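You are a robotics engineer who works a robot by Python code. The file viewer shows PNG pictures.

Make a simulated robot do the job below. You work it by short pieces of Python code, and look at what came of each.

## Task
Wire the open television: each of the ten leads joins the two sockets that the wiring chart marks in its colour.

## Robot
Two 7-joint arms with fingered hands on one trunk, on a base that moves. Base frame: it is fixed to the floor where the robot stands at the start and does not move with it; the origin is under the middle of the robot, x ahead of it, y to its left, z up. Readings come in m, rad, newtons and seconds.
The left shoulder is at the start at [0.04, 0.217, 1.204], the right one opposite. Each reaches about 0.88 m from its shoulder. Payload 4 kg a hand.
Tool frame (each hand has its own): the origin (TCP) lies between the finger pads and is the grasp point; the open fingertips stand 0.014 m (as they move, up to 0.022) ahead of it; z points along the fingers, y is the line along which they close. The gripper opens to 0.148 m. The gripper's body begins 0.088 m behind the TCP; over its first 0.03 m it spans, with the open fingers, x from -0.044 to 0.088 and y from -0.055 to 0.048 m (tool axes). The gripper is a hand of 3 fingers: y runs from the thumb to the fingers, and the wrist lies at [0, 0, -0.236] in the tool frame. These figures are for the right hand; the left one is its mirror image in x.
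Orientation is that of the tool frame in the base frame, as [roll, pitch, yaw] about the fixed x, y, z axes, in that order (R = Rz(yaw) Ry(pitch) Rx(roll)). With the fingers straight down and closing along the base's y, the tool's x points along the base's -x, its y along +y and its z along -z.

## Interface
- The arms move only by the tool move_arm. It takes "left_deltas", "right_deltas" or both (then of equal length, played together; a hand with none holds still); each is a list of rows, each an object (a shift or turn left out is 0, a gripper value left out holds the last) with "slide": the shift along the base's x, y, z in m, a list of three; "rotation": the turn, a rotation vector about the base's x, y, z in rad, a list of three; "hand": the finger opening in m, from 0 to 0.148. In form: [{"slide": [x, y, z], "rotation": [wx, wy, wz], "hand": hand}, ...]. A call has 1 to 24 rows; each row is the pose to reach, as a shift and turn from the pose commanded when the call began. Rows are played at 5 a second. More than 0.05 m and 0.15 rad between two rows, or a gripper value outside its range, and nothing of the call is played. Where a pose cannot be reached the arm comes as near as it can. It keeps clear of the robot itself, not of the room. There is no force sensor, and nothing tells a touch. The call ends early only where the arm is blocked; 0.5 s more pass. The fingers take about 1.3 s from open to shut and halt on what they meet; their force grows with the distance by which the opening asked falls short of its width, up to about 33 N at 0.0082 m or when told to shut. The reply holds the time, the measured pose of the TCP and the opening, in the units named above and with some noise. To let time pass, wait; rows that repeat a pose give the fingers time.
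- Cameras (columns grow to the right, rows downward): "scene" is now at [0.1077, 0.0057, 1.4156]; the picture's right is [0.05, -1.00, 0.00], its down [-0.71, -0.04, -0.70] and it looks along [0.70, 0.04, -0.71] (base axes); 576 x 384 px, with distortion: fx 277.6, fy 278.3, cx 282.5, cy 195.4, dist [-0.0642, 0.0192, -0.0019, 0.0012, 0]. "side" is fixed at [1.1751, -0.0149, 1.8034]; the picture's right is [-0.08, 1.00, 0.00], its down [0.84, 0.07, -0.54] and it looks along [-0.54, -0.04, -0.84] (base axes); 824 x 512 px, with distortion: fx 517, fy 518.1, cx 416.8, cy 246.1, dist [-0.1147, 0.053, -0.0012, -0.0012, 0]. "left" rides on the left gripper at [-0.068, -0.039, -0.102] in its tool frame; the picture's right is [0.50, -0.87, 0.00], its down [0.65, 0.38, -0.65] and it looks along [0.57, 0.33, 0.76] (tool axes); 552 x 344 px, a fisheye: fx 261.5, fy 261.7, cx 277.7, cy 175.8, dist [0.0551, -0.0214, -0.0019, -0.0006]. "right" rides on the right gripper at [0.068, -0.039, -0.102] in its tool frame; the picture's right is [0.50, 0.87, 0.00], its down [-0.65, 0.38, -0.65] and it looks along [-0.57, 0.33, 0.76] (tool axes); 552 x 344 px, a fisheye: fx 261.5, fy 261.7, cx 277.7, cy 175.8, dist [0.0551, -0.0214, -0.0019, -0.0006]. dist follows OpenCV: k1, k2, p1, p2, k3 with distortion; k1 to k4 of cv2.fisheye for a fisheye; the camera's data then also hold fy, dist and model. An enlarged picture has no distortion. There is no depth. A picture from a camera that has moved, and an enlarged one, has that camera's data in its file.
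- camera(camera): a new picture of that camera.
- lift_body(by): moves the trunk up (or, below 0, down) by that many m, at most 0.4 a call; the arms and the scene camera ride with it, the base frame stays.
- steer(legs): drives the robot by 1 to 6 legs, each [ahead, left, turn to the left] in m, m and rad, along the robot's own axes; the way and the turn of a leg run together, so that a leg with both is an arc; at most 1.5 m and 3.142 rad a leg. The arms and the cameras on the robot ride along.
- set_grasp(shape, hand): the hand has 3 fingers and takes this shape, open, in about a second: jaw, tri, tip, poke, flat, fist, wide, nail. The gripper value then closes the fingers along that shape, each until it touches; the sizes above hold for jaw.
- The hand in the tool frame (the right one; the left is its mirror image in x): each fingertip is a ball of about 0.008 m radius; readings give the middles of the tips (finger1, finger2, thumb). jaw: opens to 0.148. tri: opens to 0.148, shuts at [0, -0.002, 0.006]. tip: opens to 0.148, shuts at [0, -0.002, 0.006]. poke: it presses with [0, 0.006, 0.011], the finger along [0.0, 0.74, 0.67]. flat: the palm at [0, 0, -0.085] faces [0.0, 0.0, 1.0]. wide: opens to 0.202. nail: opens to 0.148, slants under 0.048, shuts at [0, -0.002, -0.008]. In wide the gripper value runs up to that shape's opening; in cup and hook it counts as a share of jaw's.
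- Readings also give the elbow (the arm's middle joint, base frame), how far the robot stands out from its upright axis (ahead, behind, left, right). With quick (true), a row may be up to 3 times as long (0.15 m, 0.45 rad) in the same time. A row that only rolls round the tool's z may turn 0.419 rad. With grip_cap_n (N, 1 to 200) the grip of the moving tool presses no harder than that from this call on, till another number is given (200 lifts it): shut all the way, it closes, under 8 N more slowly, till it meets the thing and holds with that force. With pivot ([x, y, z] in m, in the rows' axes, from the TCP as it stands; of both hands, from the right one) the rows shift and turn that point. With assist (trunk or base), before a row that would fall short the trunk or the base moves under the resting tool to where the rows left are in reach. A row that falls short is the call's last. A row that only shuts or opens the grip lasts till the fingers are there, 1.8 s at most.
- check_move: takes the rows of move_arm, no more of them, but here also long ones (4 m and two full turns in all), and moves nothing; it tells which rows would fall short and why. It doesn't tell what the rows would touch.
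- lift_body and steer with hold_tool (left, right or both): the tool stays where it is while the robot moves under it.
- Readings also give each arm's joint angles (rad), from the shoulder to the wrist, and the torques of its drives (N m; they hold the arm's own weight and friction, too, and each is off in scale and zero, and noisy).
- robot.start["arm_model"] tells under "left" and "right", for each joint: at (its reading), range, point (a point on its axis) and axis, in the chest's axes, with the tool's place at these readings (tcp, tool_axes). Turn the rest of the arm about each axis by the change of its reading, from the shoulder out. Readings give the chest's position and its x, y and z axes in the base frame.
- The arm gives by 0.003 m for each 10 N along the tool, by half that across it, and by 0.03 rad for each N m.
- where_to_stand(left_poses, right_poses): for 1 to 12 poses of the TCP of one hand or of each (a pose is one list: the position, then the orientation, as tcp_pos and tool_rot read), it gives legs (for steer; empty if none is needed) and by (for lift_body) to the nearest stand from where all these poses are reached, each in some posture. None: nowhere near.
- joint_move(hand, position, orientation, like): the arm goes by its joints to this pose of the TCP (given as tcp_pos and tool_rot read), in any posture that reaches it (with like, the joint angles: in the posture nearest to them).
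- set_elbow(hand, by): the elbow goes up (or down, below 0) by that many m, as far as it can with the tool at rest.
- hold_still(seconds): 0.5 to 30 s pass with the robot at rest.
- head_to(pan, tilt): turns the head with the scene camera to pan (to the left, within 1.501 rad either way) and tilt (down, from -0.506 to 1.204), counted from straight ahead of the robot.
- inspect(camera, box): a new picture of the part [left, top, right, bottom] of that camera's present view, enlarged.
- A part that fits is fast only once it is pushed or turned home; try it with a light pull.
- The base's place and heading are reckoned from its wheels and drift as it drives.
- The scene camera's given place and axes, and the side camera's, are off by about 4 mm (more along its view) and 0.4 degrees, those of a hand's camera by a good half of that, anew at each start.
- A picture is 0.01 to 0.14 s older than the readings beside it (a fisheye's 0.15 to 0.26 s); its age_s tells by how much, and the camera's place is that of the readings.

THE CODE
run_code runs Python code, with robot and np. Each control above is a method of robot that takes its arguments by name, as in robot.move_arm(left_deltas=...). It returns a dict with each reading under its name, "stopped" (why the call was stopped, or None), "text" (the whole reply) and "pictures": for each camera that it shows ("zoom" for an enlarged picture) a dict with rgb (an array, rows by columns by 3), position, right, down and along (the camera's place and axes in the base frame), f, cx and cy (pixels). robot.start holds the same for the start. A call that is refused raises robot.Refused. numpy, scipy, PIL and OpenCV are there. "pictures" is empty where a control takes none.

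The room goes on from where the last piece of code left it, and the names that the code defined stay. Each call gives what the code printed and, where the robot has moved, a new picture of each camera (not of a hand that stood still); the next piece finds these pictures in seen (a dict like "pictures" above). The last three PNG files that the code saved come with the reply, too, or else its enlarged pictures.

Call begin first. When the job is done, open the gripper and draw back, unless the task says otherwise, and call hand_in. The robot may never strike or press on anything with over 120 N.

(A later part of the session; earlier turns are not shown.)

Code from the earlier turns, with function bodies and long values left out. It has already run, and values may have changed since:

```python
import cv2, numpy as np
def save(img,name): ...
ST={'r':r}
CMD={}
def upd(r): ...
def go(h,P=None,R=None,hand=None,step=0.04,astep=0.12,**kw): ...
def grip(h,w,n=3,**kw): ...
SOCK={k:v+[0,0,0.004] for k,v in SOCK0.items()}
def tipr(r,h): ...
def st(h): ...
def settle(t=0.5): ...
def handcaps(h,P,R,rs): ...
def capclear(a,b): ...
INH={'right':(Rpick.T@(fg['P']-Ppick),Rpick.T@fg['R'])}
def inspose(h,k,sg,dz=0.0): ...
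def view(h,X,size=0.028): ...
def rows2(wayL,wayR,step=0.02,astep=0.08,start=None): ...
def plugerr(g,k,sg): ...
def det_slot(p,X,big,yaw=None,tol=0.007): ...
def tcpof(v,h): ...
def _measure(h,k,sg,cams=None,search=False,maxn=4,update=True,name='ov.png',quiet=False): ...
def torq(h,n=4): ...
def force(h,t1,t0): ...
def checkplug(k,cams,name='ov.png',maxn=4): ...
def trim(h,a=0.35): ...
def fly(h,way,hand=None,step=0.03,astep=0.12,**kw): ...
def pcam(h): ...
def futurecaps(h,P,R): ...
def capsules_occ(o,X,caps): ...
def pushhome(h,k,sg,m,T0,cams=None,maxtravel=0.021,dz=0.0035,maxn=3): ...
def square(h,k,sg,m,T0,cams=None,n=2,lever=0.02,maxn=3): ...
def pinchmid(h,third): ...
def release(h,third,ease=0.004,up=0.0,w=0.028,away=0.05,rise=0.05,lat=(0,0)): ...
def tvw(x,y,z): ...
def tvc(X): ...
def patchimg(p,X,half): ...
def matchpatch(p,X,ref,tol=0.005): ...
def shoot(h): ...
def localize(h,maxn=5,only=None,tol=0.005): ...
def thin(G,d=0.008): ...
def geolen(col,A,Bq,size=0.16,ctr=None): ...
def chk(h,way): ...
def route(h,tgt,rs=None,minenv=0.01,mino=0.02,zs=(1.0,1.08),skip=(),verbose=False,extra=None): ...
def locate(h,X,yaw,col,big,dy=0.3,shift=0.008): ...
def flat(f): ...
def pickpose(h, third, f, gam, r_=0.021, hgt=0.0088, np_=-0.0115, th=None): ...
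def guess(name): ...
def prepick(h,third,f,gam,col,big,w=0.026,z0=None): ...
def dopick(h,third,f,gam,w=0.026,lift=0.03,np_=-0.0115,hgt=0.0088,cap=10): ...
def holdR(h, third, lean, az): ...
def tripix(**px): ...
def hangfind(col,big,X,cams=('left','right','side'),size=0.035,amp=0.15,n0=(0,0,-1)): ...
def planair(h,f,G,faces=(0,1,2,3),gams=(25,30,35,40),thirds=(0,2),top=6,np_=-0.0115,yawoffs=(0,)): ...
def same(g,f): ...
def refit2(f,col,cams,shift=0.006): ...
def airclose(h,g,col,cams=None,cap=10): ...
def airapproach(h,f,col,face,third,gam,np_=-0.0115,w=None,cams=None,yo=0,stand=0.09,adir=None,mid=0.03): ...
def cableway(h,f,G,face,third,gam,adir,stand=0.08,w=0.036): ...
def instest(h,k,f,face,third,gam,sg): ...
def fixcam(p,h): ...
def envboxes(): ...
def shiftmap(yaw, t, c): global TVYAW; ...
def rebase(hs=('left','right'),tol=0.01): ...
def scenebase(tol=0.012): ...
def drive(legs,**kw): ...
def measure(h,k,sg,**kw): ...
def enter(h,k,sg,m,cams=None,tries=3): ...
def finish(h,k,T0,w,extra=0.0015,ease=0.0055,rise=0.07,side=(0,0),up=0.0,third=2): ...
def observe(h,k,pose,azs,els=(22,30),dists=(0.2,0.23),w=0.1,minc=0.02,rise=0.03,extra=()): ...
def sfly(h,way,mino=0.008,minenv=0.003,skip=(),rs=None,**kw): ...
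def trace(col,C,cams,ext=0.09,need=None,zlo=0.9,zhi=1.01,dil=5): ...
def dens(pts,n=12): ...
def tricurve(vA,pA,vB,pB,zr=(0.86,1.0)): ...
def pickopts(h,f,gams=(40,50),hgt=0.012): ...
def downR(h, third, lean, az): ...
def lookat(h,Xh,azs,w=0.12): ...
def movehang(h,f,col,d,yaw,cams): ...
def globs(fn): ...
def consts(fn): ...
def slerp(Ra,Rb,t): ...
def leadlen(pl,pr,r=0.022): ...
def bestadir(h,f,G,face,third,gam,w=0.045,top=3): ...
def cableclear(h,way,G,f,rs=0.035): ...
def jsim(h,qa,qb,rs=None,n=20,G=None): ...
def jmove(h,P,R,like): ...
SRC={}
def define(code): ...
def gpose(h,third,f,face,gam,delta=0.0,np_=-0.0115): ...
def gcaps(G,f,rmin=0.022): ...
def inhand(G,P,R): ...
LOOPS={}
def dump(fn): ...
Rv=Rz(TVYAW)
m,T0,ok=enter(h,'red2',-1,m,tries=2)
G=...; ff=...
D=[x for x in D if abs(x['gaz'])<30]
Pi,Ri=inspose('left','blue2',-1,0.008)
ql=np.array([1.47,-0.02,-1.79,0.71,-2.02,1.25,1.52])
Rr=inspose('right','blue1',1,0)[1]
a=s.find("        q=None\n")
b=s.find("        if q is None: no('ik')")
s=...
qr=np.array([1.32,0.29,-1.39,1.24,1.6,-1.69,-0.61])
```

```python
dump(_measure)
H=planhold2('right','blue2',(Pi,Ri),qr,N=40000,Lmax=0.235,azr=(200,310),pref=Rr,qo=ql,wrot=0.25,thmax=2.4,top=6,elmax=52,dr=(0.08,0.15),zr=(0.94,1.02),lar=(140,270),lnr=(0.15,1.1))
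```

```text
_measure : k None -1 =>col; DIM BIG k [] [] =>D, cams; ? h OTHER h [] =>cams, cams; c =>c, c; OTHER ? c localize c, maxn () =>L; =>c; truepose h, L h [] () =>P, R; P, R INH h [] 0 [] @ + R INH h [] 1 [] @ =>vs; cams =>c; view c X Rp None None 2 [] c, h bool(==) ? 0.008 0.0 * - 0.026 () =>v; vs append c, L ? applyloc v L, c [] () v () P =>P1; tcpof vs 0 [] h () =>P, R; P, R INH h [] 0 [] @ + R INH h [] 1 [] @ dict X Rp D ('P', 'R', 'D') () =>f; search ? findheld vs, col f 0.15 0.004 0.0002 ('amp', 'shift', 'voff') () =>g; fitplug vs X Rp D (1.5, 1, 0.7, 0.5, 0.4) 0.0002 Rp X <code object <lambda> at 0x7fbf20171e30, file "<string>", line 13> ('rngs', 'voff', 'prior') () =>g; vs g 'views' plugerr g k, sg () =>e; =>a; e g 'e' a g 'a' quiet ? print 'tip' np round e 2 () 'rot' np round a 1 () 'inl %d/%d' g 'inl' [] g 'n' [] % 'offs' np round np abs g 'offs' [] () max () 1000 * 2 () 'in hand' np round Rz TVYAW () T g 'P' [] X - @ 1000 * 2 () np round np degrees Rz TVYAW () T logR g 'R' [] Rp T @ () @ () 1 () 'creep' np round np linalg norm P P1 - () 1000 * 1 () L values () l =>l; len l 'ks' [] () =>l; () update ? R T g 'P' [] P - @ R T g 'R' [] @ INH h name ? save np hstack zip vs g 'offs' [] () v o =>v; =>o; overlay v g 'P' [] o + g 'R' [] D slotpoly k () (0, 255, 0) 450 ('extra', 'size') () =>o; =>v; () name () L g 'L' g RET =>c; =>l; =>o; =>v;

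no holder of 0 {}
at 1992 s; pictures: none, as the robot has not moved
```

```python
define('''
def holdscan(h,k,poseo,N=40000,azr=(0,360),dr=(0.07,0.17),zr=(0.94,1.04),lar=(90,270),lnr=(0.1,1.25),seed=0,Lmax=0.24,thmax=2.5,elmax=50):
    rng=np.random.default_rng(seed);o=OTHER[h];rs=tipr(ST['r'],h);X=SOCK[k];T=[X+np.array([0,0,0.002]),X+np.array([0,0,0.007])]
    oc=handcaps(o,*poseo,tipr(ST['r'],o));So=spheres(oc);own=spheres(handcaps(h,np.zeros(3),np.eye(3),rs)[:9]);why={};out=[];LC=loopcaps();B=envboxes()
    nb=[(SOCK[s]+np.array([0,0,0.002]),SOCK[s]+np.array([0,0,0.012]),0.009) for s in DONE];So=np.vstack([So,spheres(nb)])
    def no(x): why[x]=why.get(x,0)+1
    for i in range(N):
        az=np.radians(rng.uniform(*azr));d=rng.uniform(*dr);P=np.r_[X[:2]+d*np.array([np.cos(az),np.sin(az)]),rng.uniform(*zr)]
        la=np.radians(rng.uniform(*lar));ln=rng.uniform(*lnr);z=-np.array([np.cos(la)*np.sin(ln),np.sin(la)*np.sin(ln),np.cos(ln)])
        if np.linalg.norm(P-0.236*z-SH[h])>0.64: no('reach');continue
        x=np.cross([0,0,1],z);x/=np.linalg.norm(x);R=np.c_[x,np.cross(z,x),z]@Rz(rng.uniform(0,6.283))
        C=P+R@CT[h][0];v=(R@CT[h][1]).T@(X-C);dist=np.linalg.norm(v);el=np.degrees(np.arcsin((C[2]-X[2])/dist))
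        if el>elmax or el<10 or dist>0.3 or abs(np.arctan2(v[0],v[2]))>0.85 or not -0.55<np.arctan2(v[1],v[2])<0.3: no('fov');continue
        ps={h:(P,R),o:poseo};L,th=leadlen2(ps['left'],ps['right'])
        if L>Lmax or th>thmax: no('L');continue
        v1=min(segocc(CT[h][0],R.T@(t-P),own) for t in T)-0.004
        if v1<0.001: no('own');continue
        v2=min(segocc(C,t,So) for t in T);hc=handcaps(h,P,R,rs)
        if capclear(hc,oc)<0.018: no('other');continue
        en=envclear(hc,B=B)
        if en[0]<0.015: no('env '+en[1]);continue
        out.append(dict(P=P,R=R,L=L,th=np.degrees(th),own=v1,vis=v2,el=el,dist=dist,lo=capclear(hc,LC),caz=np.degrees(np.arctan2(*(C-X)[1::-1]))%360,oth=capclear(hc,oc)))
    print(why,len(out));out.sort(key=lambda d:-(min(d['vis'],0.004)*100-5*max(d['L']-0.2,0)+10*min(d['lo'],0.01)-0.004*d['el']))
    for d in out[:8]: print(tvc(d['P']).round(),d['R'][:,2].round(2),'L %(L).3f th %(th).0f own %(own).4f vis %(vis).4f el %(el).0f dist %(dist).2f caz %(caz).0f loops %(lo).3f oth %(oth).3f'%d)
    return out
''')
o1=holdscan('right','blue2',(Pi,Ri),azr=(190,320))
Pj,Rj=inspose('right','blue1',1,0.008)
o2=holdscan('left','blue1',(Pj,Rj),azr=(20,150))
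```

```text
{'reach': 11369, 'fov': 18947, 'L': 6797, 'other': 810, 'own': 1751, 'env chart': 165, 'env chartbk': 3, 'env plug_yellow2': 1, 'env blue1': 1} 156
[153. -88. 950.] [ 0.49  0.67 -0.56] L 0.227 th 123 own 0.0126 vis 0.0012 el 16 dist 0.23 caz 245 loops 0.041 oth 0.022
[ 195. -104.  974.] [ 0.59  0.51 -0.63] L 0.239 th 112 own 0.0164 vis 0.0016 el 21 dist 0.22 caz 239 loops 0.064 oth 0.020
[ 204. -120.  944.] [ 0.85  0.28 -0.45] L 0.209 th 106 own 0.0032 vis -0.0000 el 20 dist 0.23 caz 248 loops 0.035 oth 0.022
[ 165. -109.  955.] [ 0.7   0.54 -0.47] L 0.240 th 117 own 0.0034 vis 0.0012 el 16 dist 0.24 caz 245 loops 0.046 oth 0.030
[ 181. -141.  961.] [ 0.82 -0.14 -0.55] L 0.227 th 109 own 0.0058 vis 0.0009 el 29 dist 0.26 caz 236 loops 0.020 oth 0.025
[ 166. -101.  945.] [ 0.53  0.62 -0.58] L 0.223 th 118 own 0.0047 vis 0.0002 el 17 dist 0.23 caz 250 loops 0.043 oth 0.029
[ 183. -106.  960.] [ 0.68  0.64 -0.36] L 0.233 th 110 own 0.0050 vis 0.0004 el 15 dist 0.23 caz 252 loops 0.061 oth 0.025
[ 244. -106.  966.] [ 0.8   0.36 -0.48] L 0.240 th 134 own 0.0110 vis 0.0007 el 18 dist 0.19 caz 247 loops 0.059 oth 0.020
{'L': 4762, 'reach': 12819, 'fov': 19410, 'own': 1870, 'other': 632, 'env plug_yellow1': 12, 'env plug_yellow2': 5, 'env plug_brown2': 4, 'env plug_red1': 11, 'env plug_brown1': 3, 'env plug_red2': 5, 'env trafo': 1, 'env plug_green1': 1} 465
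[257. -50. 952.] [ 0.47 -0.34 -0.82] L 0.150 th 39 own 0.0079 vis 0.0012 el 48 dist 0.24 caz 47 loops 0.022 oth 0.019
[251.  -3. 957.] [ 0.36 -0.4  -0.84] L 0.191 th 57 own 0.0034 vis -0.0001 el 40 dist 0.27 caz 57 loops 0.019 oth 0.060
[101. -36. 988.] [ 0.34 -0.74 -0.58] L 0.235 th 106 own 0.0133 vis 0.0008 el 23 dist 0.25 caz 134 loops 0.033 oth 0.019
[252. -19. 949.] [ 0.41 -0.22 -0.88] L 0.173 th 47 own 0.0063 vis -0.0004 el 41 dist 0.25 caz 57 loops 0.024 oth 0.026
[249. -15. 967.] [ 0.42 -0.07 -0.9 ] L 0.175 th 48 own 0.0085 vis -0.0002 el 48 dist 0.26 caz 55 loops 0.030 oth 0.027
[ 97. -40. 954.] [ 0.24 -0.74 -0.63] L 0.212 th 115 own 0.0067 vis -0.0004 el 16 dist 0.23 caz 118 loops 0.005 oth 0.019
[258. -60. 997.] [ 0.49 -0.51 -0.7 ] L 0.195 th 84 own 0.0025 vis -0.0004 el 45 dist 0.26 caz 57 loops 0.045 oth 0.030
[279. -35. 970.] [ 0.54 -0.44 -0.72] L 0.206 th 78 own 0.0029 vis -0.0006 el 36 dist 0.27 caz 60 loops 0.034 oth 0.044
at 1992 s; pictures: none, as the robot has not moved
```

```python
define('''
def holdarms(h,out,qs,o,poseo,qo,n=8):
    qo,_=ik(o,*poseo,qo);oc=handcaps(o,*poseo,tipr(ST['r'],o))+armcaps(o,qo);res=[]
    for i,d in enumerate(out[:n]):
        for dq in (0,2,-2):
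            if abs(qs[6]+dq)>3: continue
            q,ok=ik(h,d['P'],d['R'],qs+np.r_[np.zeros(6),dq])
            if ok and np.sign(q[5])==np.sign(qs[5]):
                ac=armcaps(h,q);print(i,q.round(1),'mg %.2f'%margin(h,q),'hand',envclear(handcaps(h,d['P'],d['R'],tipr(ST['r'],h))),'arm',envclear(ac),'arms %.3f'%capclear(ac,oc),'elbow z %.2f'%elbowz(h,q)[2]);break
''')
holdarms('right',o1,qr,'left',(Pi,Ri),ql)
```

```text
0 [ 1.1  0.6 -1.2  1.6  1.3 -0.8 -1.4] mg 0.89 hand (0.0295, 'chart') arm (0.0346, 'chart') arms 0.144 elbow z 1.07
1 [ 1.1  0.5 -1.1  1.6  1.2 -1.  -0.5] mg 0.93 hand (0.0407, 'chart') arm (0.0457, 'chart') arms 0.109 elbow z 1.08
2 [ 1.1  0.5 -1.4  1.6  0.5 -1.1 -0.8] mg 0.86 hand (0.0226, 'can') arm (0.0719, 'chart') arms 0.112 elbow z 1.08
3 [ 1.   0.6 -1.2  1.7  0.7 -0.8 -1. ] mg 0.77 hand (0.0184, 'chart') arm (0.0597, 'chart') arms 0.154 elbow z 1.06
4 [ 1.4  0.4 -1.7  1.6  0.9 -1.8 -0.4] mg 0.75 hand (0.0408, 'chart') arm (0.1198, 'chart') arms 0.053 elbow z 1.14
5 [ 1.1  0.6 -1.2  1.6  1.2 -0.8 -1.5] mg 0.91 hand (0.0255, 'blue1') arm (0.0324, 'chart') arms 0.142 elbow z 1.08
6 [ 1.   0.6 -1.2  1.6  0.6 -0.5 -1.2] mg 0.88 hand (0.0216, 'chart') arm (0.0266, 'chart') arms 0.167 elbow z 1.06
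7 [ 1.1  0.4 -1.2  1.5  0.6 -1.  -0.4] mg 0.83 hand (0.0352, 'can') arm (0.0492, 'chart') arms 0.082 elbow z 1.06
at 1992 s; pictures: none, as the robot has not moved
```

```python
Ph,Rh=o1[1]['P'],o1[1]['R'];print(leadlen((Pi,Ri),(Ph,Rh)))
YL=LOOPS['yellow'].copy()
LOOPS['yellow']=YL+np.outer((YL[:,2]-0.91)/0.088,Rv@np.array([-0.035,0.01,-0.01]))
print(loopclear('left',Pi+np.array([0,0,0.04]),Ri))
W=plan_pair(dict(left=(Pi,Ri),right=(Ph,Rh)),N=350,Lmax=0.25,lift=0.10,final=0.07)
rows=rows2(W['left'],W['right'],step=0.03,astep=0.3)
print([(int(leadlen2(r['left'],r['right'])[0]*1000),int(leadlen(r['left'],r['right'])*1000),int(np.degrees(leadlen2(r['left'],r['right'])[1]))) for r in rows])
LOOPS['yellow']=YL;print(ev(rows))
```

```text
0.16344984600417967
{'green': 0.109, 'purple': 0.111, 'brown': 0.106, 'red': 0.055, 'yellow': 0.023}
rolls {'left': -253, 'right': -2} {'left': True, 'right': False}
cost 0.86 {'hands': 0.02, 'L': np.float64(0.239), 'th': 119, 'loops': 0.042, 'left': 0.16, 'right': 0.47, 'arms': 0.02} 349
[(230, 183, 67), (223, 175, 68), (217, 168, 68), (213, 163, 67), (209, 159, 66), (204, 149, 74), (202, 145, 84), (205, 145, 94), (205, 141, 100), (207, 140, 106), (214, 142, 111), (224, 149, 115), (238, 161, 119), (227, 150, 118), (223, 147, 116), (227, 152, 114), (238, 163, 111), (238, 163, 111), (238, 163, 111)]
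{'env': (0.0228, 'chart'), 'hands': 0.0203, 'dist': 0.161, 'arm': (0.0586, 'chart'), 'body': 0.199, 'ikleft': True, 'qleft': array([ 1.41, -0.01, -1.16,  0.79, -2.69,  1.74,  1.25]), 'ikright': True, 'qright': array([ 1.27,  0.56, -1.18,  1.6 ,  1.29, -1.13, -0.46]), 'L': 0.239, 'th': 119, 'loops': 0.019}
at 1992 s; pictures: none, as the robot has not moved
```

```python
ok=run2([W]);print(ok)
```

```text
{'env': (0.0228, 'chart'), 'hands': 0.0192, 'dist': 0.169, 'arm': (0.0585, 'chart'), 'body': 0.197, 'ikleft': True, 'ikright': True, 'L': 0.239, 'th': 119, 'loops': 0.019}
left tcp [0.882, 0.0968, 0.9866] q [1.496, 0.024, -1.365, 0.82, -2.454, 1.662, 1.346] elbow [0.564, 0.2512, 1.1892] w 0.0163 tips r [0.0036 0.0162 0.0193]
right tcp [0.8698, 0.0128, 1.0441] q [1.286, 0.564, -1.169, 1.632, 1.3, -1.166, -0.433] elbow [0.5751, -0.3355, 1.1315] w 0.0157 tips r [0.0025 0.0157 0.0175]
True
at 2007 s; pictures: scene, right, left, side
```

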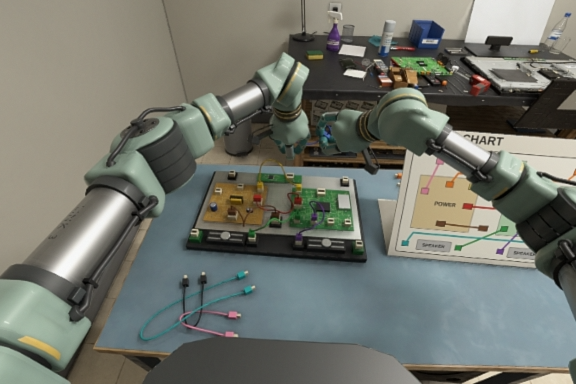

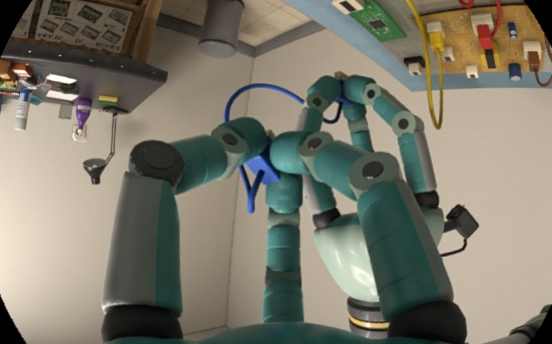

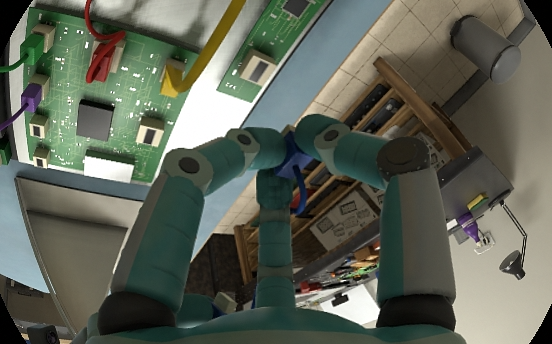

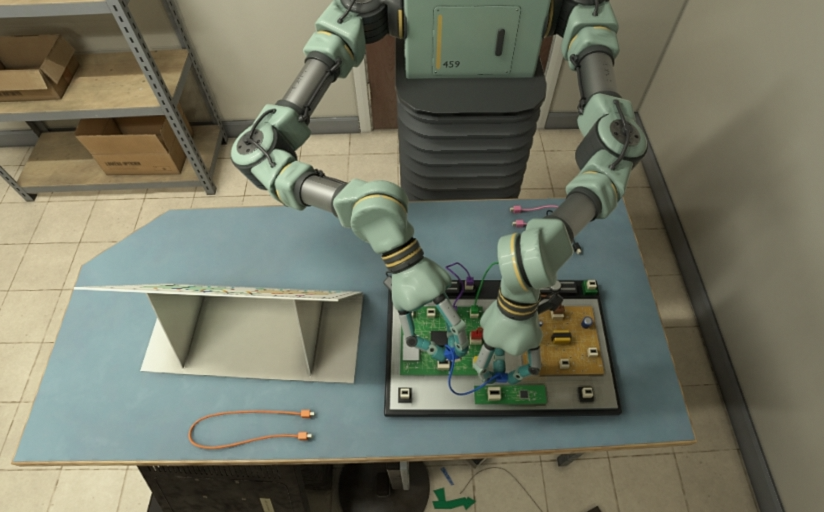

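```python
hc=handcaps('left',Pi,Ri,tipr(ST['r'],'left'));YC=[(YL[i],YL[i+1],0.002) for i in range(len(YL)-1)]
print([round(capclear([c],YC)*1000) for c in hc])
ok=run2([dict(left=[(Pi+np.array([0,0,0.005]),Ri)],right=[(Ph,Rh)])],env=0.002,loops=-0.02,step=0.006);print(ok)
if ok: m=measure('left','blue2',-1,search=True);print(tipsin('left'))
```

```text
[20, -8, -10, 50, 56, 57, 60, 52, 30, -4, 24, 82, 12, 16]
{'env': (0.0092, 'blue2'), 'hands': 0.0201, 'dist': 0.108, 'arm': (0.0457, 'chart'), 'body': 0.293, 'ikleft': True, 'ikright': True, 'L': 0.238, 'th': 112, 'loops': -0.007}
left tcp [0.8782, 0.0977, 0.919] q [1.388, 0.023, -1.372, 0.808, -2.48, 1.552, 1.395] elbow [0.5563, 0.2501, 1.1502] w 0.0163 tips r [0.0036 0.0162 0.0193]
right tcp [0.8693, 0.0137, 0.9737] q [1.155, 0.553, -1.18, 1.593, 1.159, -1.042, -0.487] elbow [0.5645, -0.3343, 1.0945] w 0.0157 tips r [0.0025 0.0157 0.0175]
True
P [0.8887 0.0997 0.9074] n [ 0.0145 -0.0036 -0.9998] w [ 0.0533 -0.9986  0.0043] inl 124/139 rms 0.047 [ 0.0236  0.0199 -0.08   -0.0247 -0.0174  0.0765]
tip [-1.02  0.96  3.62] rot [-0.3 -0.8 -1.4] inl 124/139 offs 0.08 in hand [-0.17  0.94 -1.43] [-0.4 -1.2 -1. ] creep 2.0 [4, 3]
[[-12.2   1.6  -8.6]
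 [ -0.1  15.4 -10.2]
 [ -0.  -15.7 -10.5]]
at 2012 s; pictures: scene, right, left, side, ov.png
```

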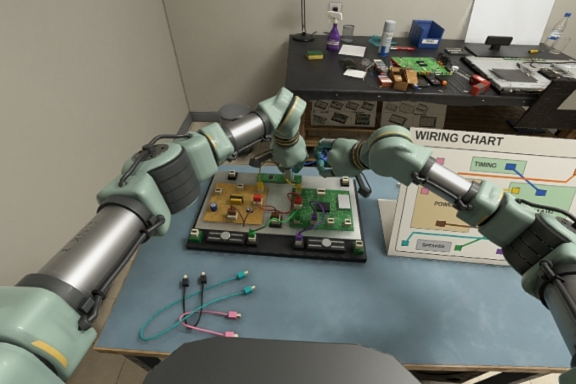

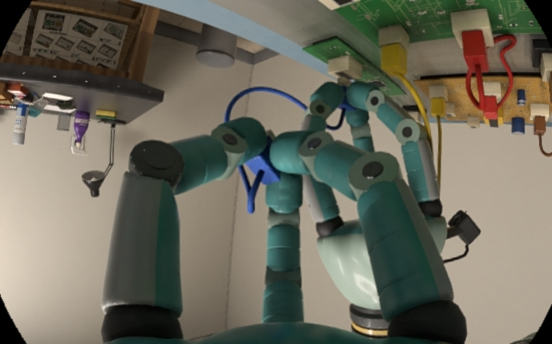

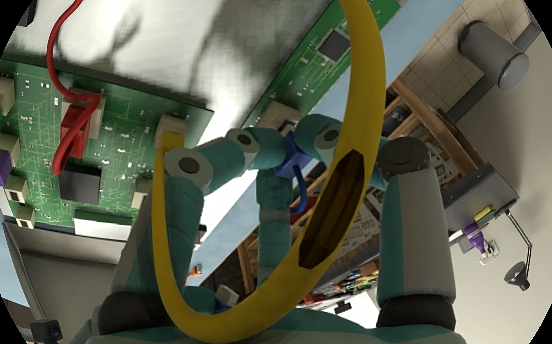

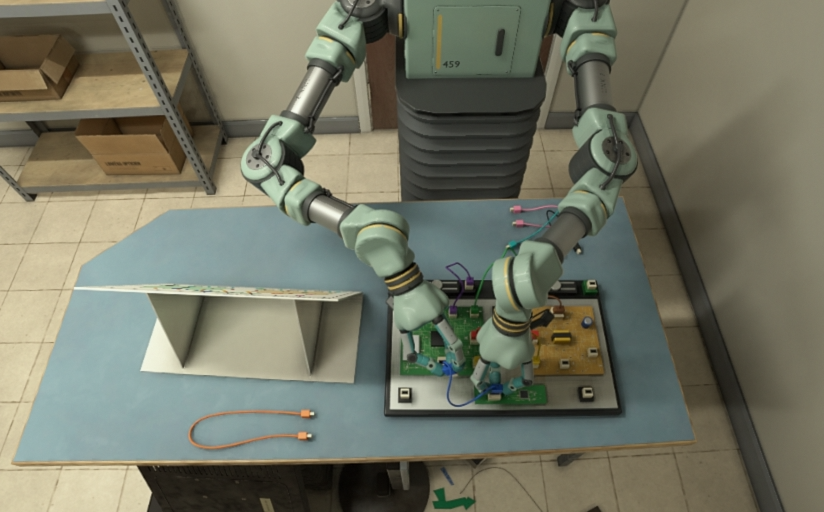

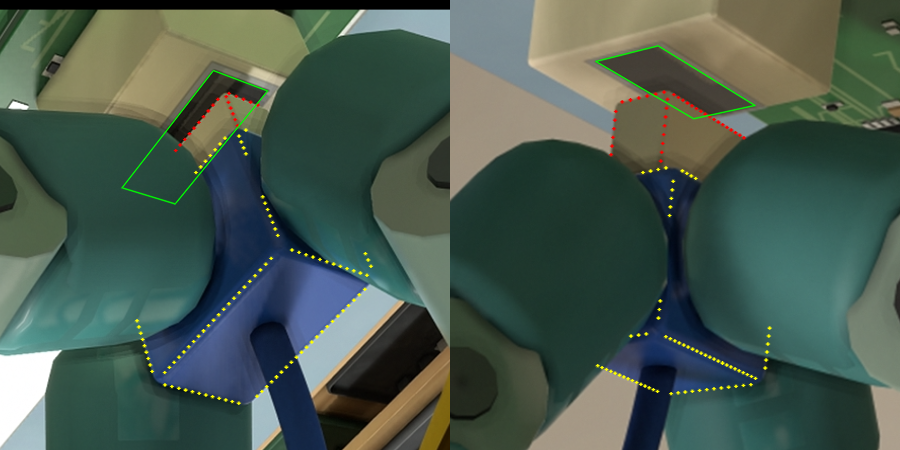

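```python
h='left';m,F=insert(h,'blue2',-1,m,cap=18)
```

```text
tip [0.45 0.34 2.95] rot [ 0.2 -0.2 -0. ] inl 129/140 offs 0.02 in hand [ 0.05 -0.03 -0.02] [-0.1 -0.  -0.1] creep 1.1 [4, 3]
tip [ 0.29 -0.44 -1.66] rot [-0.8  2.8  0.4] inl 97/103 offs 0.06 in hand [-0.25 -0.1   0.31] [-0.9  3.1  0.4] creep 1.6 [3, 3]
  F [ 1.8 -1.2  1.6]
entered
True
tip [ 0.56  0.16 -1.73] rot [ 0.1 -2.3  1.2] inl 70/93 offs 0.18 in hand [0.57 0.16 0.92] [-0.  -1.8  1.1] creep 2.2 [3, 3]
  travel 3.0 lat [-0.3  0. ] F [0.7 0.2 4.1]
tip [ 0.79  0.16 -3.58] rot [-0.8 -1.7  1.6] inl 71/88 offs 0.05 in hand [ 0.23 -0.04  0.37] [-0.9  0.5  0.3] creep 0.9 [3, 3]
  travel 6.0 lat [-0.1  0. ] F [-3.4  0.8  7.8]
tip [ 0.05 -0.08 -7.74] rot [-0.8  0.8  1.1] inl 85/89 offs 0.04 in hand [-0.19 -0.07  0.05] [-0.2  2.3 -0.6] creep 3.5 [2, 3]
  travel 9.0 lat [-0.1  0. ] F [-5.3  2.3  7.7]
tip [-0.87 -0.24 -8.12] rot [-0.3  3.2  0.6] inl 73/90 offs 0.04 in hand [-0.48 -0.04  0.29] [ 0.4  2.6 -0.5] creep 2.0 [2, 3]
  travel 11.5 lat [-0.1  0. ] F [-5.5  2.3 10.8]
[[-11.2   0.9  -8. ]
 [ -3.   15.1  -9.5]
 [ -2.1 -14.1  -8.5]]
at 2029 s; pictures: scene, left, side, ov.png
```

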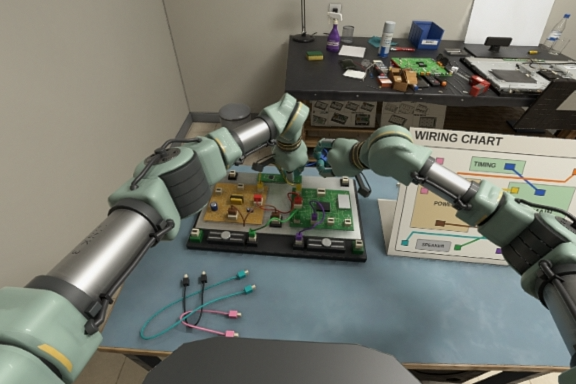

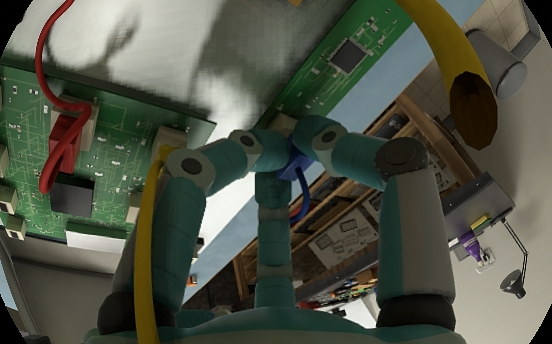

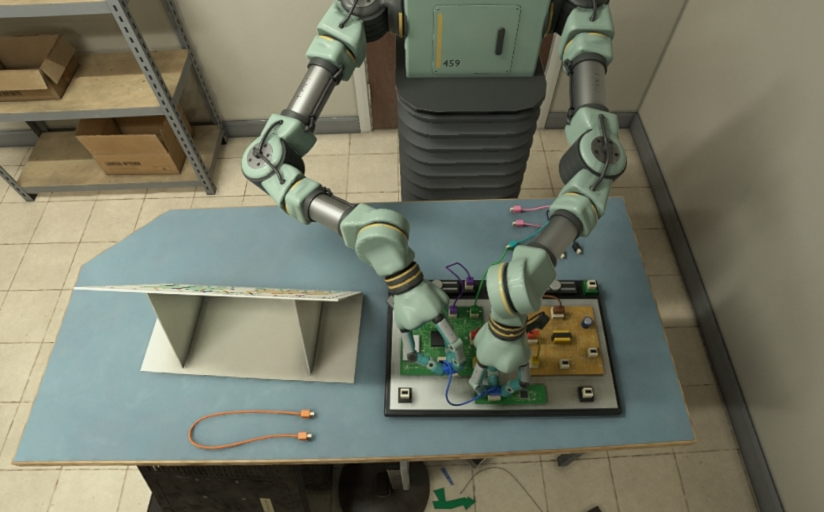

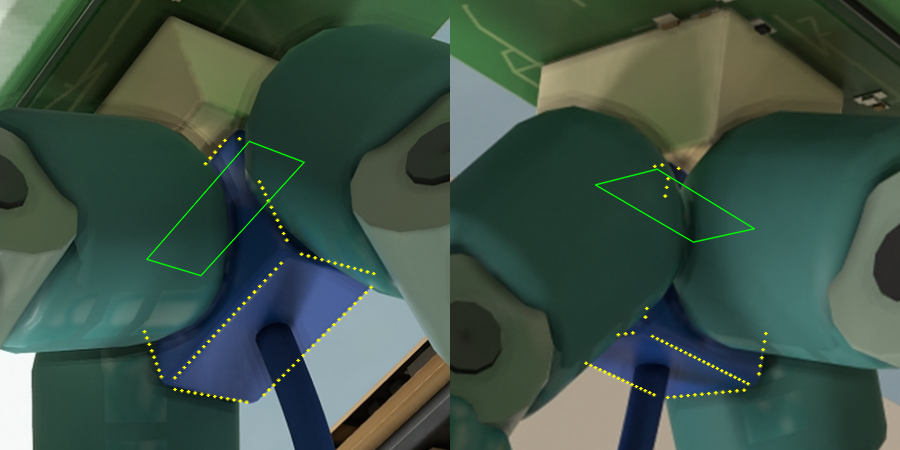

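```python
go(h,CMD[h][0]+Rv@np.array([-0.0013,0.0003,0]),step=0.001)
lastpush(h,T0,15,3)
release(h,'blue2',0.036)
r=checkplug('blue2',('left','right'))
```

```text
last [-1.5  1.2 10.3]
last [-4.4  0.7 13.2]
last [-4.8  0.5 14. ]
ease [-0.6 -0.2  7.7]
blue2 gap -0.28 mm [ 0.14 -0.17 -8.48] [ 0.1 -0.2  0.1] inl 160/165
at 2042 s; pictures: scene, left, side, ov.png
```

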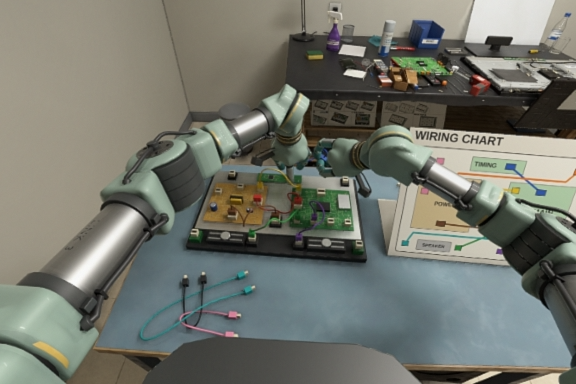

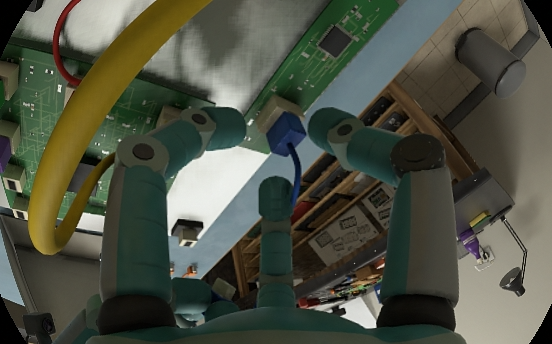

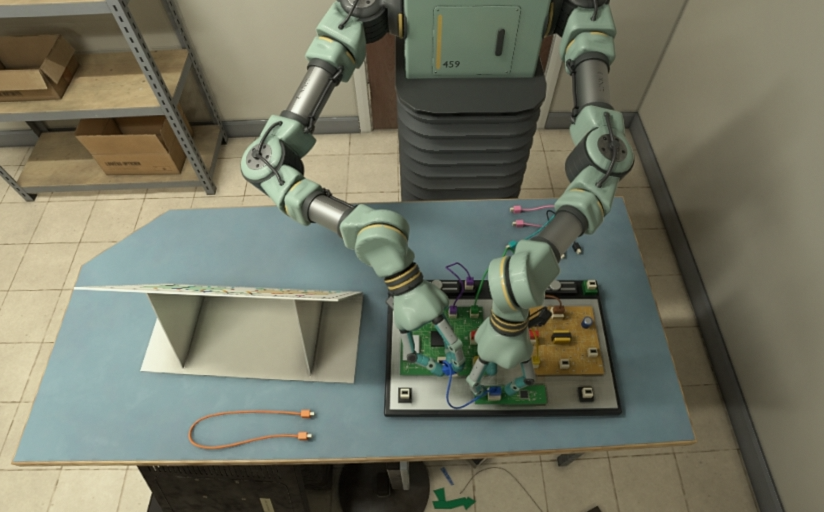

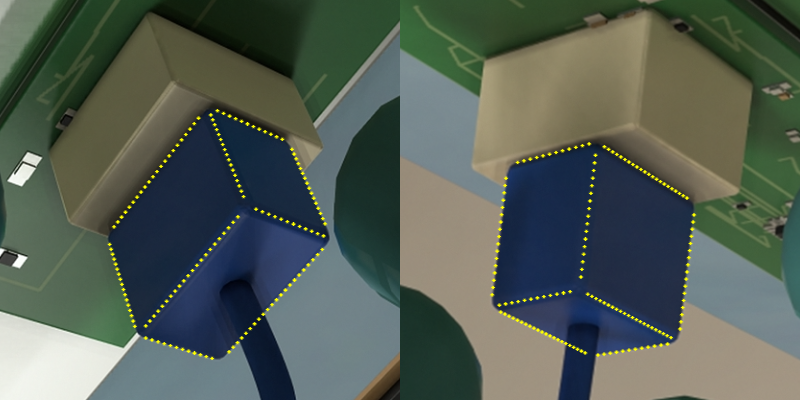

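```python
go('left',CMD['left'][0]+Rv@np.array([-0.004,0,0.03]),step=0.006);settle(0.5)
X=SOCK['blue2']+np.array([0,0,0.04])
save(view('side',X,0.08)['rgb'],'a.png');save(view('right',X,0.07)['rgb'],'b.png')
```

```text
at 2044 s; pictures: scene, left, side, a.png, b.png
```

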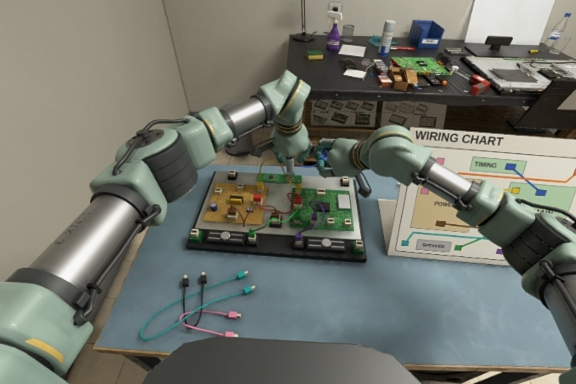

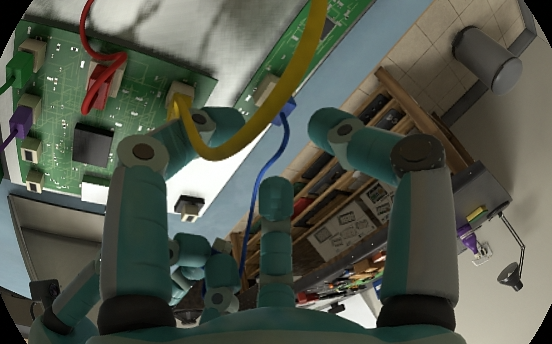

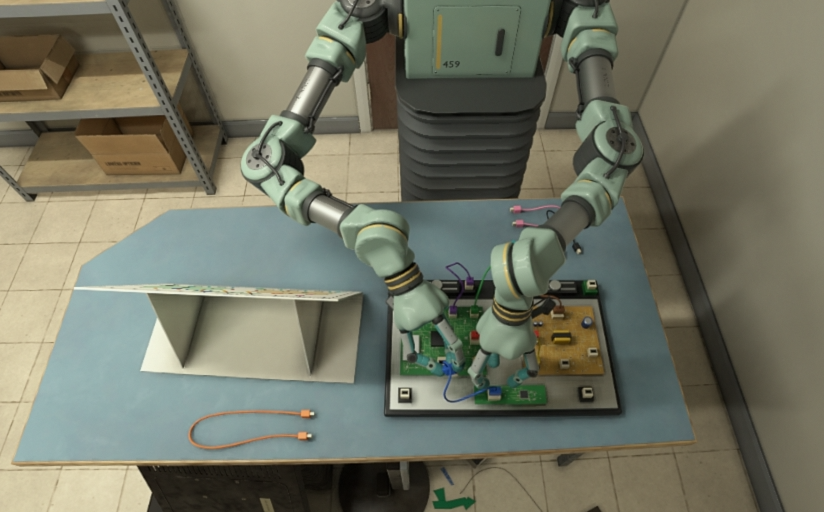

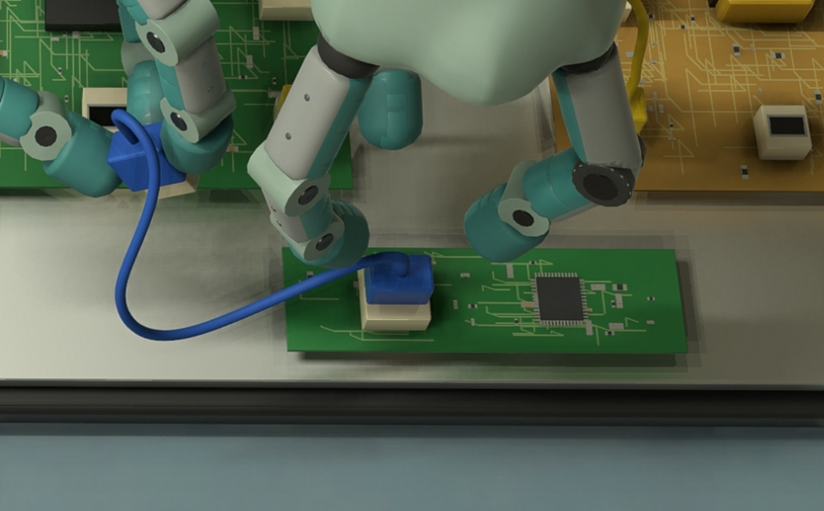

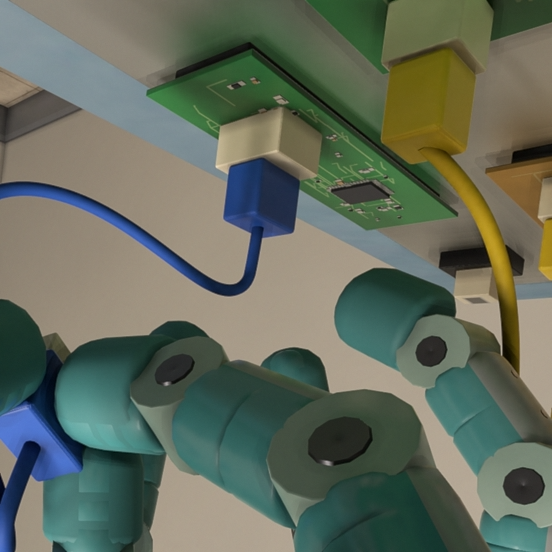

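```python
go('left',CMD['left'][0]+Rv@np.array([-0.004,0.01,0.075]),step=0.012);settle(0.5);trim('left')
s=SRC['holdscan'];s=s[s.find('def holdscan'):];s=s[:s.find('    return out')+14]
s=s.replace("L,th=leadlen2(ps['left'],ps['right'])","L,th=leadlen2(ps['left'],ps['right']) if h in GAP else (0,0)").replace("10*min(d['lo'],0.01)","20*min(d['lo'],0.015)+5*min(d['oth'],0.03)")
define(s+'\n')
Pi,Ri=inspose('right','blue1',1,0.008)
o2=holdscan('left','blue1',(Pi,Ri),azr=(60,170),dr=(0.09,0.2),N=30000,lar=(60,220))
holdarms('left',o2,np.array(ST['r']['left_joint angles']),'right',(Pi,Ri),qr)
```

```text
{'reach': 4185, 'fov': 18285, 'other': 1428, 'own': 2959, 'env plug_brown2': 167, 'env plug_green1': 45, 'env plug_purple2': 81, 'env plug_red1': 146, 'env plug_green2': 34, 'env plug_yellow1': 73, 'env plug_blue2': 5, 'env plug_brown1': 14, 'env plug_red2': 11, 'env trafo': 7, 'env plug_yellow2': 2, 'env orange1': 2, 'env plug_purple1': 2, 'env timing': 1} 2553
[ 22. -35. 994.] [ 0.27 -0.9  -0.34] L 0.000 th 0 own 0.0167 vis 0.0017 el 13 dist 0.28 caz 140 loops 0.017 oth 0.054
[  90.   66. 1004.] [ 0.93  0.18 -0.32] L 0.000 th 0 own 0.0069 vis 0.0016 el 15 dist 0.30 caz 139 loops 0.021 oth 0.097
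[ 114.   36. 1000.] [ 0.9  -0.1  -0.42] L 0.000 th 0 own 0.0219 vis 0.0016 el 17 dist 0.26 caz 138 loops 0.017 oth 0.079
[ 90.  13. 961.] [ 0.39 -0.74 -0.55] L 0.000 th 0 own 0.0110 vis 0.0015 el 17 dist 0.28 caz 136 loops 0.020 oth 0.076
[ 89.  20. 972.] [ 0.67 -0.6  -0.43] L 0.000 th 0 own 0.0320 vis 0.0012 el 15 dist 0.27 caz 143 loops 0.014 oth 0.076
[ 76.  40. 969.] [ 0.72 -0.21 -0.66] L 0.000 th 0 own 0.0019 vis 0.0011 el 16 dist 0.30 caz 143 loops 0.016 oth 0.096
[  1. -43. 991.] [ 0.2  -0.73 -0.65] L 0.000 th 0 own 0.0126 vis 0.0013 el 21 dist 0.29 caz 139 loops 0.015 oth 0.063
[106.  13. 993.] [ 0.71 -0.35 -0.61] L 0.000 th 0 own 0.0166 vis 0.0012 el 21 dist 0.27 caz 138 loops 0.026 oth 0.063
0 [ 0.7  0.5 -0.7  1.8 -1.8  1.1  1.4] mg 0.71 hand (0.0339, 'plug_green2') arm (0.0528, 'table') arms 0.215 elbow z 0.98
3 [ 0.8  0.5 -0.7  1.7 -2.1  1.3  2.1] mg 0.72 hand (0.0223, 'plug_red1') arm (0.0678, 'table') arms 0.212 elbow z 1.00
4 [ 0.6  0.5 -0.6  1.9 -2.6  1.1  2.6] mg 0.30 hand (0.0293, 'plug_red1') arm (0.034, 'table') arms 0.221 elbow z 0.96
6 [ 1.   0.6 -0.9  1.9 -2.1  1.3  1.5] mg 0.61 hand (0.0575, 'plug_purple2') arm (0.1196, 'table') arms 0.165 elbow z 1.05
7 [ 1.2  0.6 -1.3  2.  -2.8  1.2  2.7] mg 0.03 hand (0.0563, 'plug_red1') arm (0.1773, 'plug_green2') arms 0.155 elbow z 1.11
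at 2047 s; pictures: scene, left, side
```

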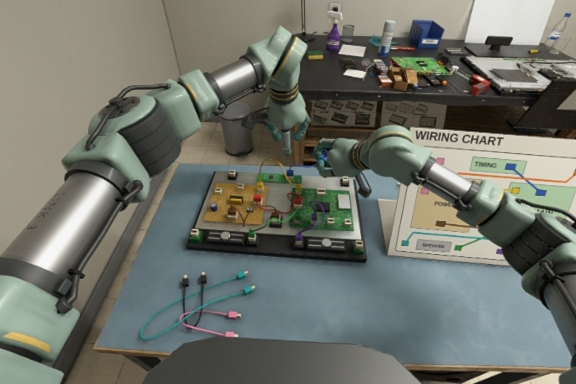

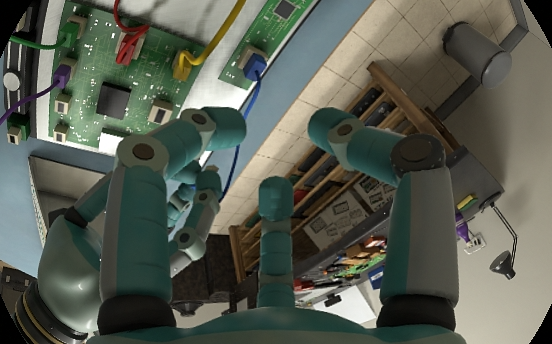

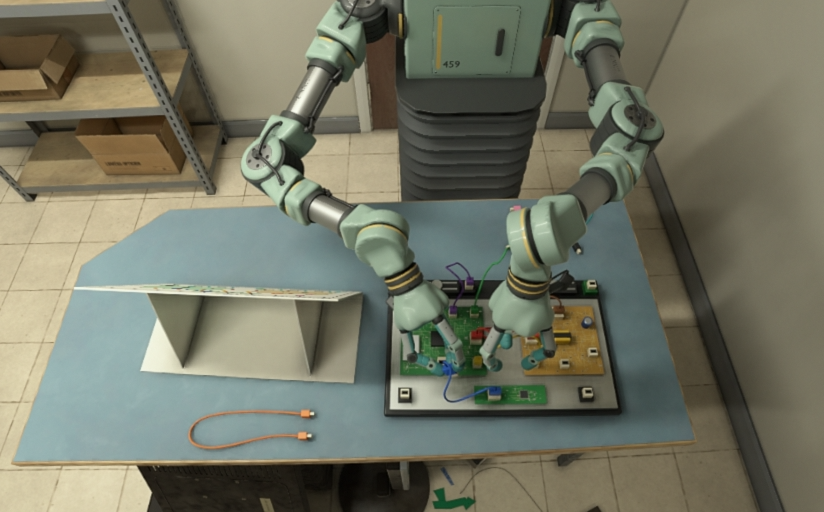

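```python
o2=holdscan('left','blue1',(Pi,Ri),azr=(90,170),dr=(0.09,0.18),N=30000,lar=(80,200),lnr=(0.2,0.9),zr=(0.96,1.04))
o2=[d for d in o2 if d['lo']>0.014 and d['dist']<0.27 and d['vis']>0 and d['el']>19]
for d in o2[:8]: print(tvc(d['P']).round(),d['R'][:,2].round(2),'own %(own).4f vis %(vis).4f el %(el).0f dist %(dist).2f caz %(caz).0f loops %(lo).3f oth %(oth).3f'%d)
holdarms('left',o2,np.array(ST['r']['left_joint angles']),'right',(Pi,Ri),qr)
```

```text
{'own': 3480, 'fov': 20048, 'other': 2506, 'reach': 222, 'env plug_purple2': 2, 'env plug_red1': 4, 'env plug_brown2': 5, 'env plug_yellow1': 2} 3731
[ 22. -43. 987.] [ 0.37 -0.68 -0.64] L 0.000 th 0 own 0.0120 vis 0.0013 el 20 dist 0.29 caz 140 loops 0.018 oth 0.047
[ 46. -26. 985.] [ 0.44 -0.65 -0.63] L 0.000 th 0 own 0.0042 vis 0.0011 el 19 dist 0.29 caz 141 loops 0.016 oth 0.038
[106.  -0. 975.] [ 0.61 -0.43 -0.66] L 0.000 th 0 own 0.0127 vis 0.0011 el 21 dist 0.26 caz 140 loops 0.019 oth 0.057
[ 98.   8. 970.] [ 0.56 -0.45 -0.7 ] L 0.000 th 0 own 0.0080 vis 0.0010 el 21 dist 0.27 caz 141 loops 0.019 oth 0.067
[ 21. -59. 993.] [ 0.24 -0.73 -0.64] L 0.000 th 0 own 0.0213 vis 0.0010 el 23 dist 0.27 caz 138 loops 0.016 oth 0.043
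[109.   5. 993.] [ 0.74 -0.2  -0.64] L 0.000 th 0 own 0.0036 vis 0.0009 el 23 dist 0.27 caz 137 loops 0.030 oth 0.042
[108.  13. 990.] [ 0.65 -0.39 -0.66] L 0.000 th 0 own 0.0135 vis 0.0008 el 22 dist 0.28 caz 136 loops 0.023 oth 0.062
[ 95.   5. 992.] [ 0.57 -0.53 -0.62] L 0.000 th 0 own 0.0175 vis 0.0007 el 21 dist 0.28 caz 135 loops 0.039 oth 0.053
[106.  -0. 975.] [ 0.61 -0.43 -0.66] own 0.0127 vis 0.0011 el 21 dist 0.26 caz 140 loops 0.019 oth 0.057
[ 21. -59. 993.] [ 0.24 -0.73 -0.64] own 0.0213 vis 0.0010 el 23 dist 0.27 caz 138 loops 0.016 oth 0.043
[109.   5. 993.] [ 0.74 -0.2  -0.64] own 0.0036 vis 0.0009 el 23 dist 0.27 caz 137 loops 0.030 oth 0.042
[ 93. -17. 973.] [ 0.53 -0.43 -0.73] own 0.0047 vis 0.0009 el 22 dist 0.27 caz 137 loops 0.016 oth 0.024
[120. -33. 966.] [ 0.53 -0.5  -0.68] own 0.0098 vis 0.0012 el 22 dist 0.23 caz 139 loops 0.018 oth 0.018
[ 85. -23. 971.] [ 0.3  -0.52 -0.8 ] own 0.0078 vis 0.0007 el 26 dist 0.27 caz 139 loops 0.024 oth 0.028
[ 115.   -8. 1009.] [ 0.63 -0.46 -0.62] own 0.0310 vis 0.0006 el 27 dist 0.26 caz 139 loops 0.026 oth 0.038
[115. -25. 978.] [ 0.42 -0.52 -0.75] own 0.0102 vis 0.0007 el 28 dist 0.25 caz 140 loops 0.024 oth 0.030
0 [ 1.   0.5 -1.   1.9 -2.7  1.4  2.5] mg 0.14 hand (0.0342, 'plug_red1') arm (0.1106, 'table') arms 0.146 elbow z 1.04
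1 [ 1.   0.5 -1.   1.8 -2.1  1.3  1.4] mg 0.67 hand (0.0555, 'plug_purple2') arm (0.1233, 'table') arms 0.146 elbow z 1.05
3 [ 1.1  0.5 -1.1  1.8 -2.6  1.4  2.1] mg 0.24 hand (0.0388, 'plug_green1') arm (0.1399, 'table') arms 0.126 elbow z 1.07
4 [ 1.   0.4 -1.   1.7 -2.6  1.3  2.2] mg 0.30 hand (0.033, 'plug_red2') arm (0.1129, 'table') arms 0.116 elbow z 1.04
5 [ 1.1  0.4 -1.   1.7 -2.4  1.5  2.1] mg 0.50 hand (0.0361, 'plug_brown2') arm (0.1417, 'table') arms 0.119 elbow z 1.07
6 [ 1.   0.5 -0.9  1.9 -2.7  1.4  2.4] mg 0.17 hand (0.0672, 'plug_red1') arm (0.1224, 'table') arms 0.143 elbow z 1.05
7 [ 1.1  0.4 -0.9  1.6 -2.5  1.5  2.3] mg 0.40 hand (0.0445, 'plug_red2') arm (0.127, 'table') arms 0.118 elbow z 1.06
at 2047 s; pictures: none, as the robot has not moved
```

```python
eye=(o2[7]['P'],o2[7]['R'])
Wl,p=plan_one('left',(eye[0]+Rv@np.array([-0.04,0.03,0.08]),eye[1]),up0=0.01,lift=0.0)
if p<0.1 and run1('left',Wl,step=0.02):
    Wr,p=plan_one('right',(Pi,Ri),anchor='blue2',Lmax=0.22,up0=0.0,lift=0.05,final=0.015)
    if p<0.3 and run1('right',Wr):
        Wl,p=plan_one('left',eye,up0=0,lift=0.02)
        if p<0.1: run1('left',Wl,step=0.012)
        fly('right',[(Pi+np.array([0,0,0.005]),Ri)],step=0.006);settle(0.7)
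        m=measure('right','blue1',1,search=True);print(tipsin('right'))
```

```text
left roll -44 penalty 0.00 {'other': 0.042, 'loops': 0.028, 'env': 0.108, 'mg': 0.42, 'q': array([ 1.1,  0.5, -0.9,  1.8, -2.4,  1.7,  2.4]), 'arms': 0.15, 'armenv': 0.166} 0
left tcp [0.7387, 0.1128, 1.0583] q [1.147, 0.506, -0.84, 1.859, -2.442, 1.703, 2.379] elbow [0.488, 0.4233, 1.0919] w 0.0377 tips r [0.0254 0.0265 0.0257]
right roll -19 penalty 0.00 {'other': 0.059, 'L': np.float64(0.208), 'th': 108, 'loops': 0.038, 'env': 0.02, 'mg': 0.7, 'q': array([ 1.4,  0.3, -1.5,  1.3,  1.7, -1.7, -0.6]), 'arms': 0.087, 'armenv': 0.064} 0
right tcp [0.8281, 0.0022, 0.9313] q [1.417, 0.316, -1.461, 1.311, 1.705, -1.698, -0.552] elbow [0.6056, -0.2443, 1.1607] w 0.0149 tips r [0.003  0.0157 0.0179]
left roll 0 penalty 0.00 {'other': 0.028, 'loops': 0.024, 'env': 0.044, 'mg': 0.37, 'q': array([ 1. ,  0.4, -0.9,  1.6, -2.5,  1.5,  2.3]), 'arms': 0.117, 'armenv': 0.119} 0
left tcp [0.7829, 0.0857, 0.9772] q [1.035, 0.394, -0.881, 1.653, -2.503, 1.525, 2.3] elbow [0.4882, 0.3834, 1.0504] w 0.0377 tips r [0.0254 0.0265 0.0257]
P [0.8412 0.003  0.9069] n [ 0.0162  0.0463 -0.9988] w [-0.1177  0.9921  0.0442] inl 92/109 rms 0.049 [-0.0167 -0.0179 -0.0629  0.0202  0.0151  0.0606]
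tip [ 1.53 -1.12  3.06] rot [ 2.6 -1.2  2.3] inl 92/109 offs 0.06 in hand [ 1.51 -0.91 -0.95] [ 2.4 -1.   2.4] creep 0.4 [4, 3]
[[ 13.   -0.8  -8.3]
 [  3.   13.8 -10.4]
 [  1.4 -15.8  -9.9]]
at 2082 s; pictures: scene, right, left, side, ov.png
```

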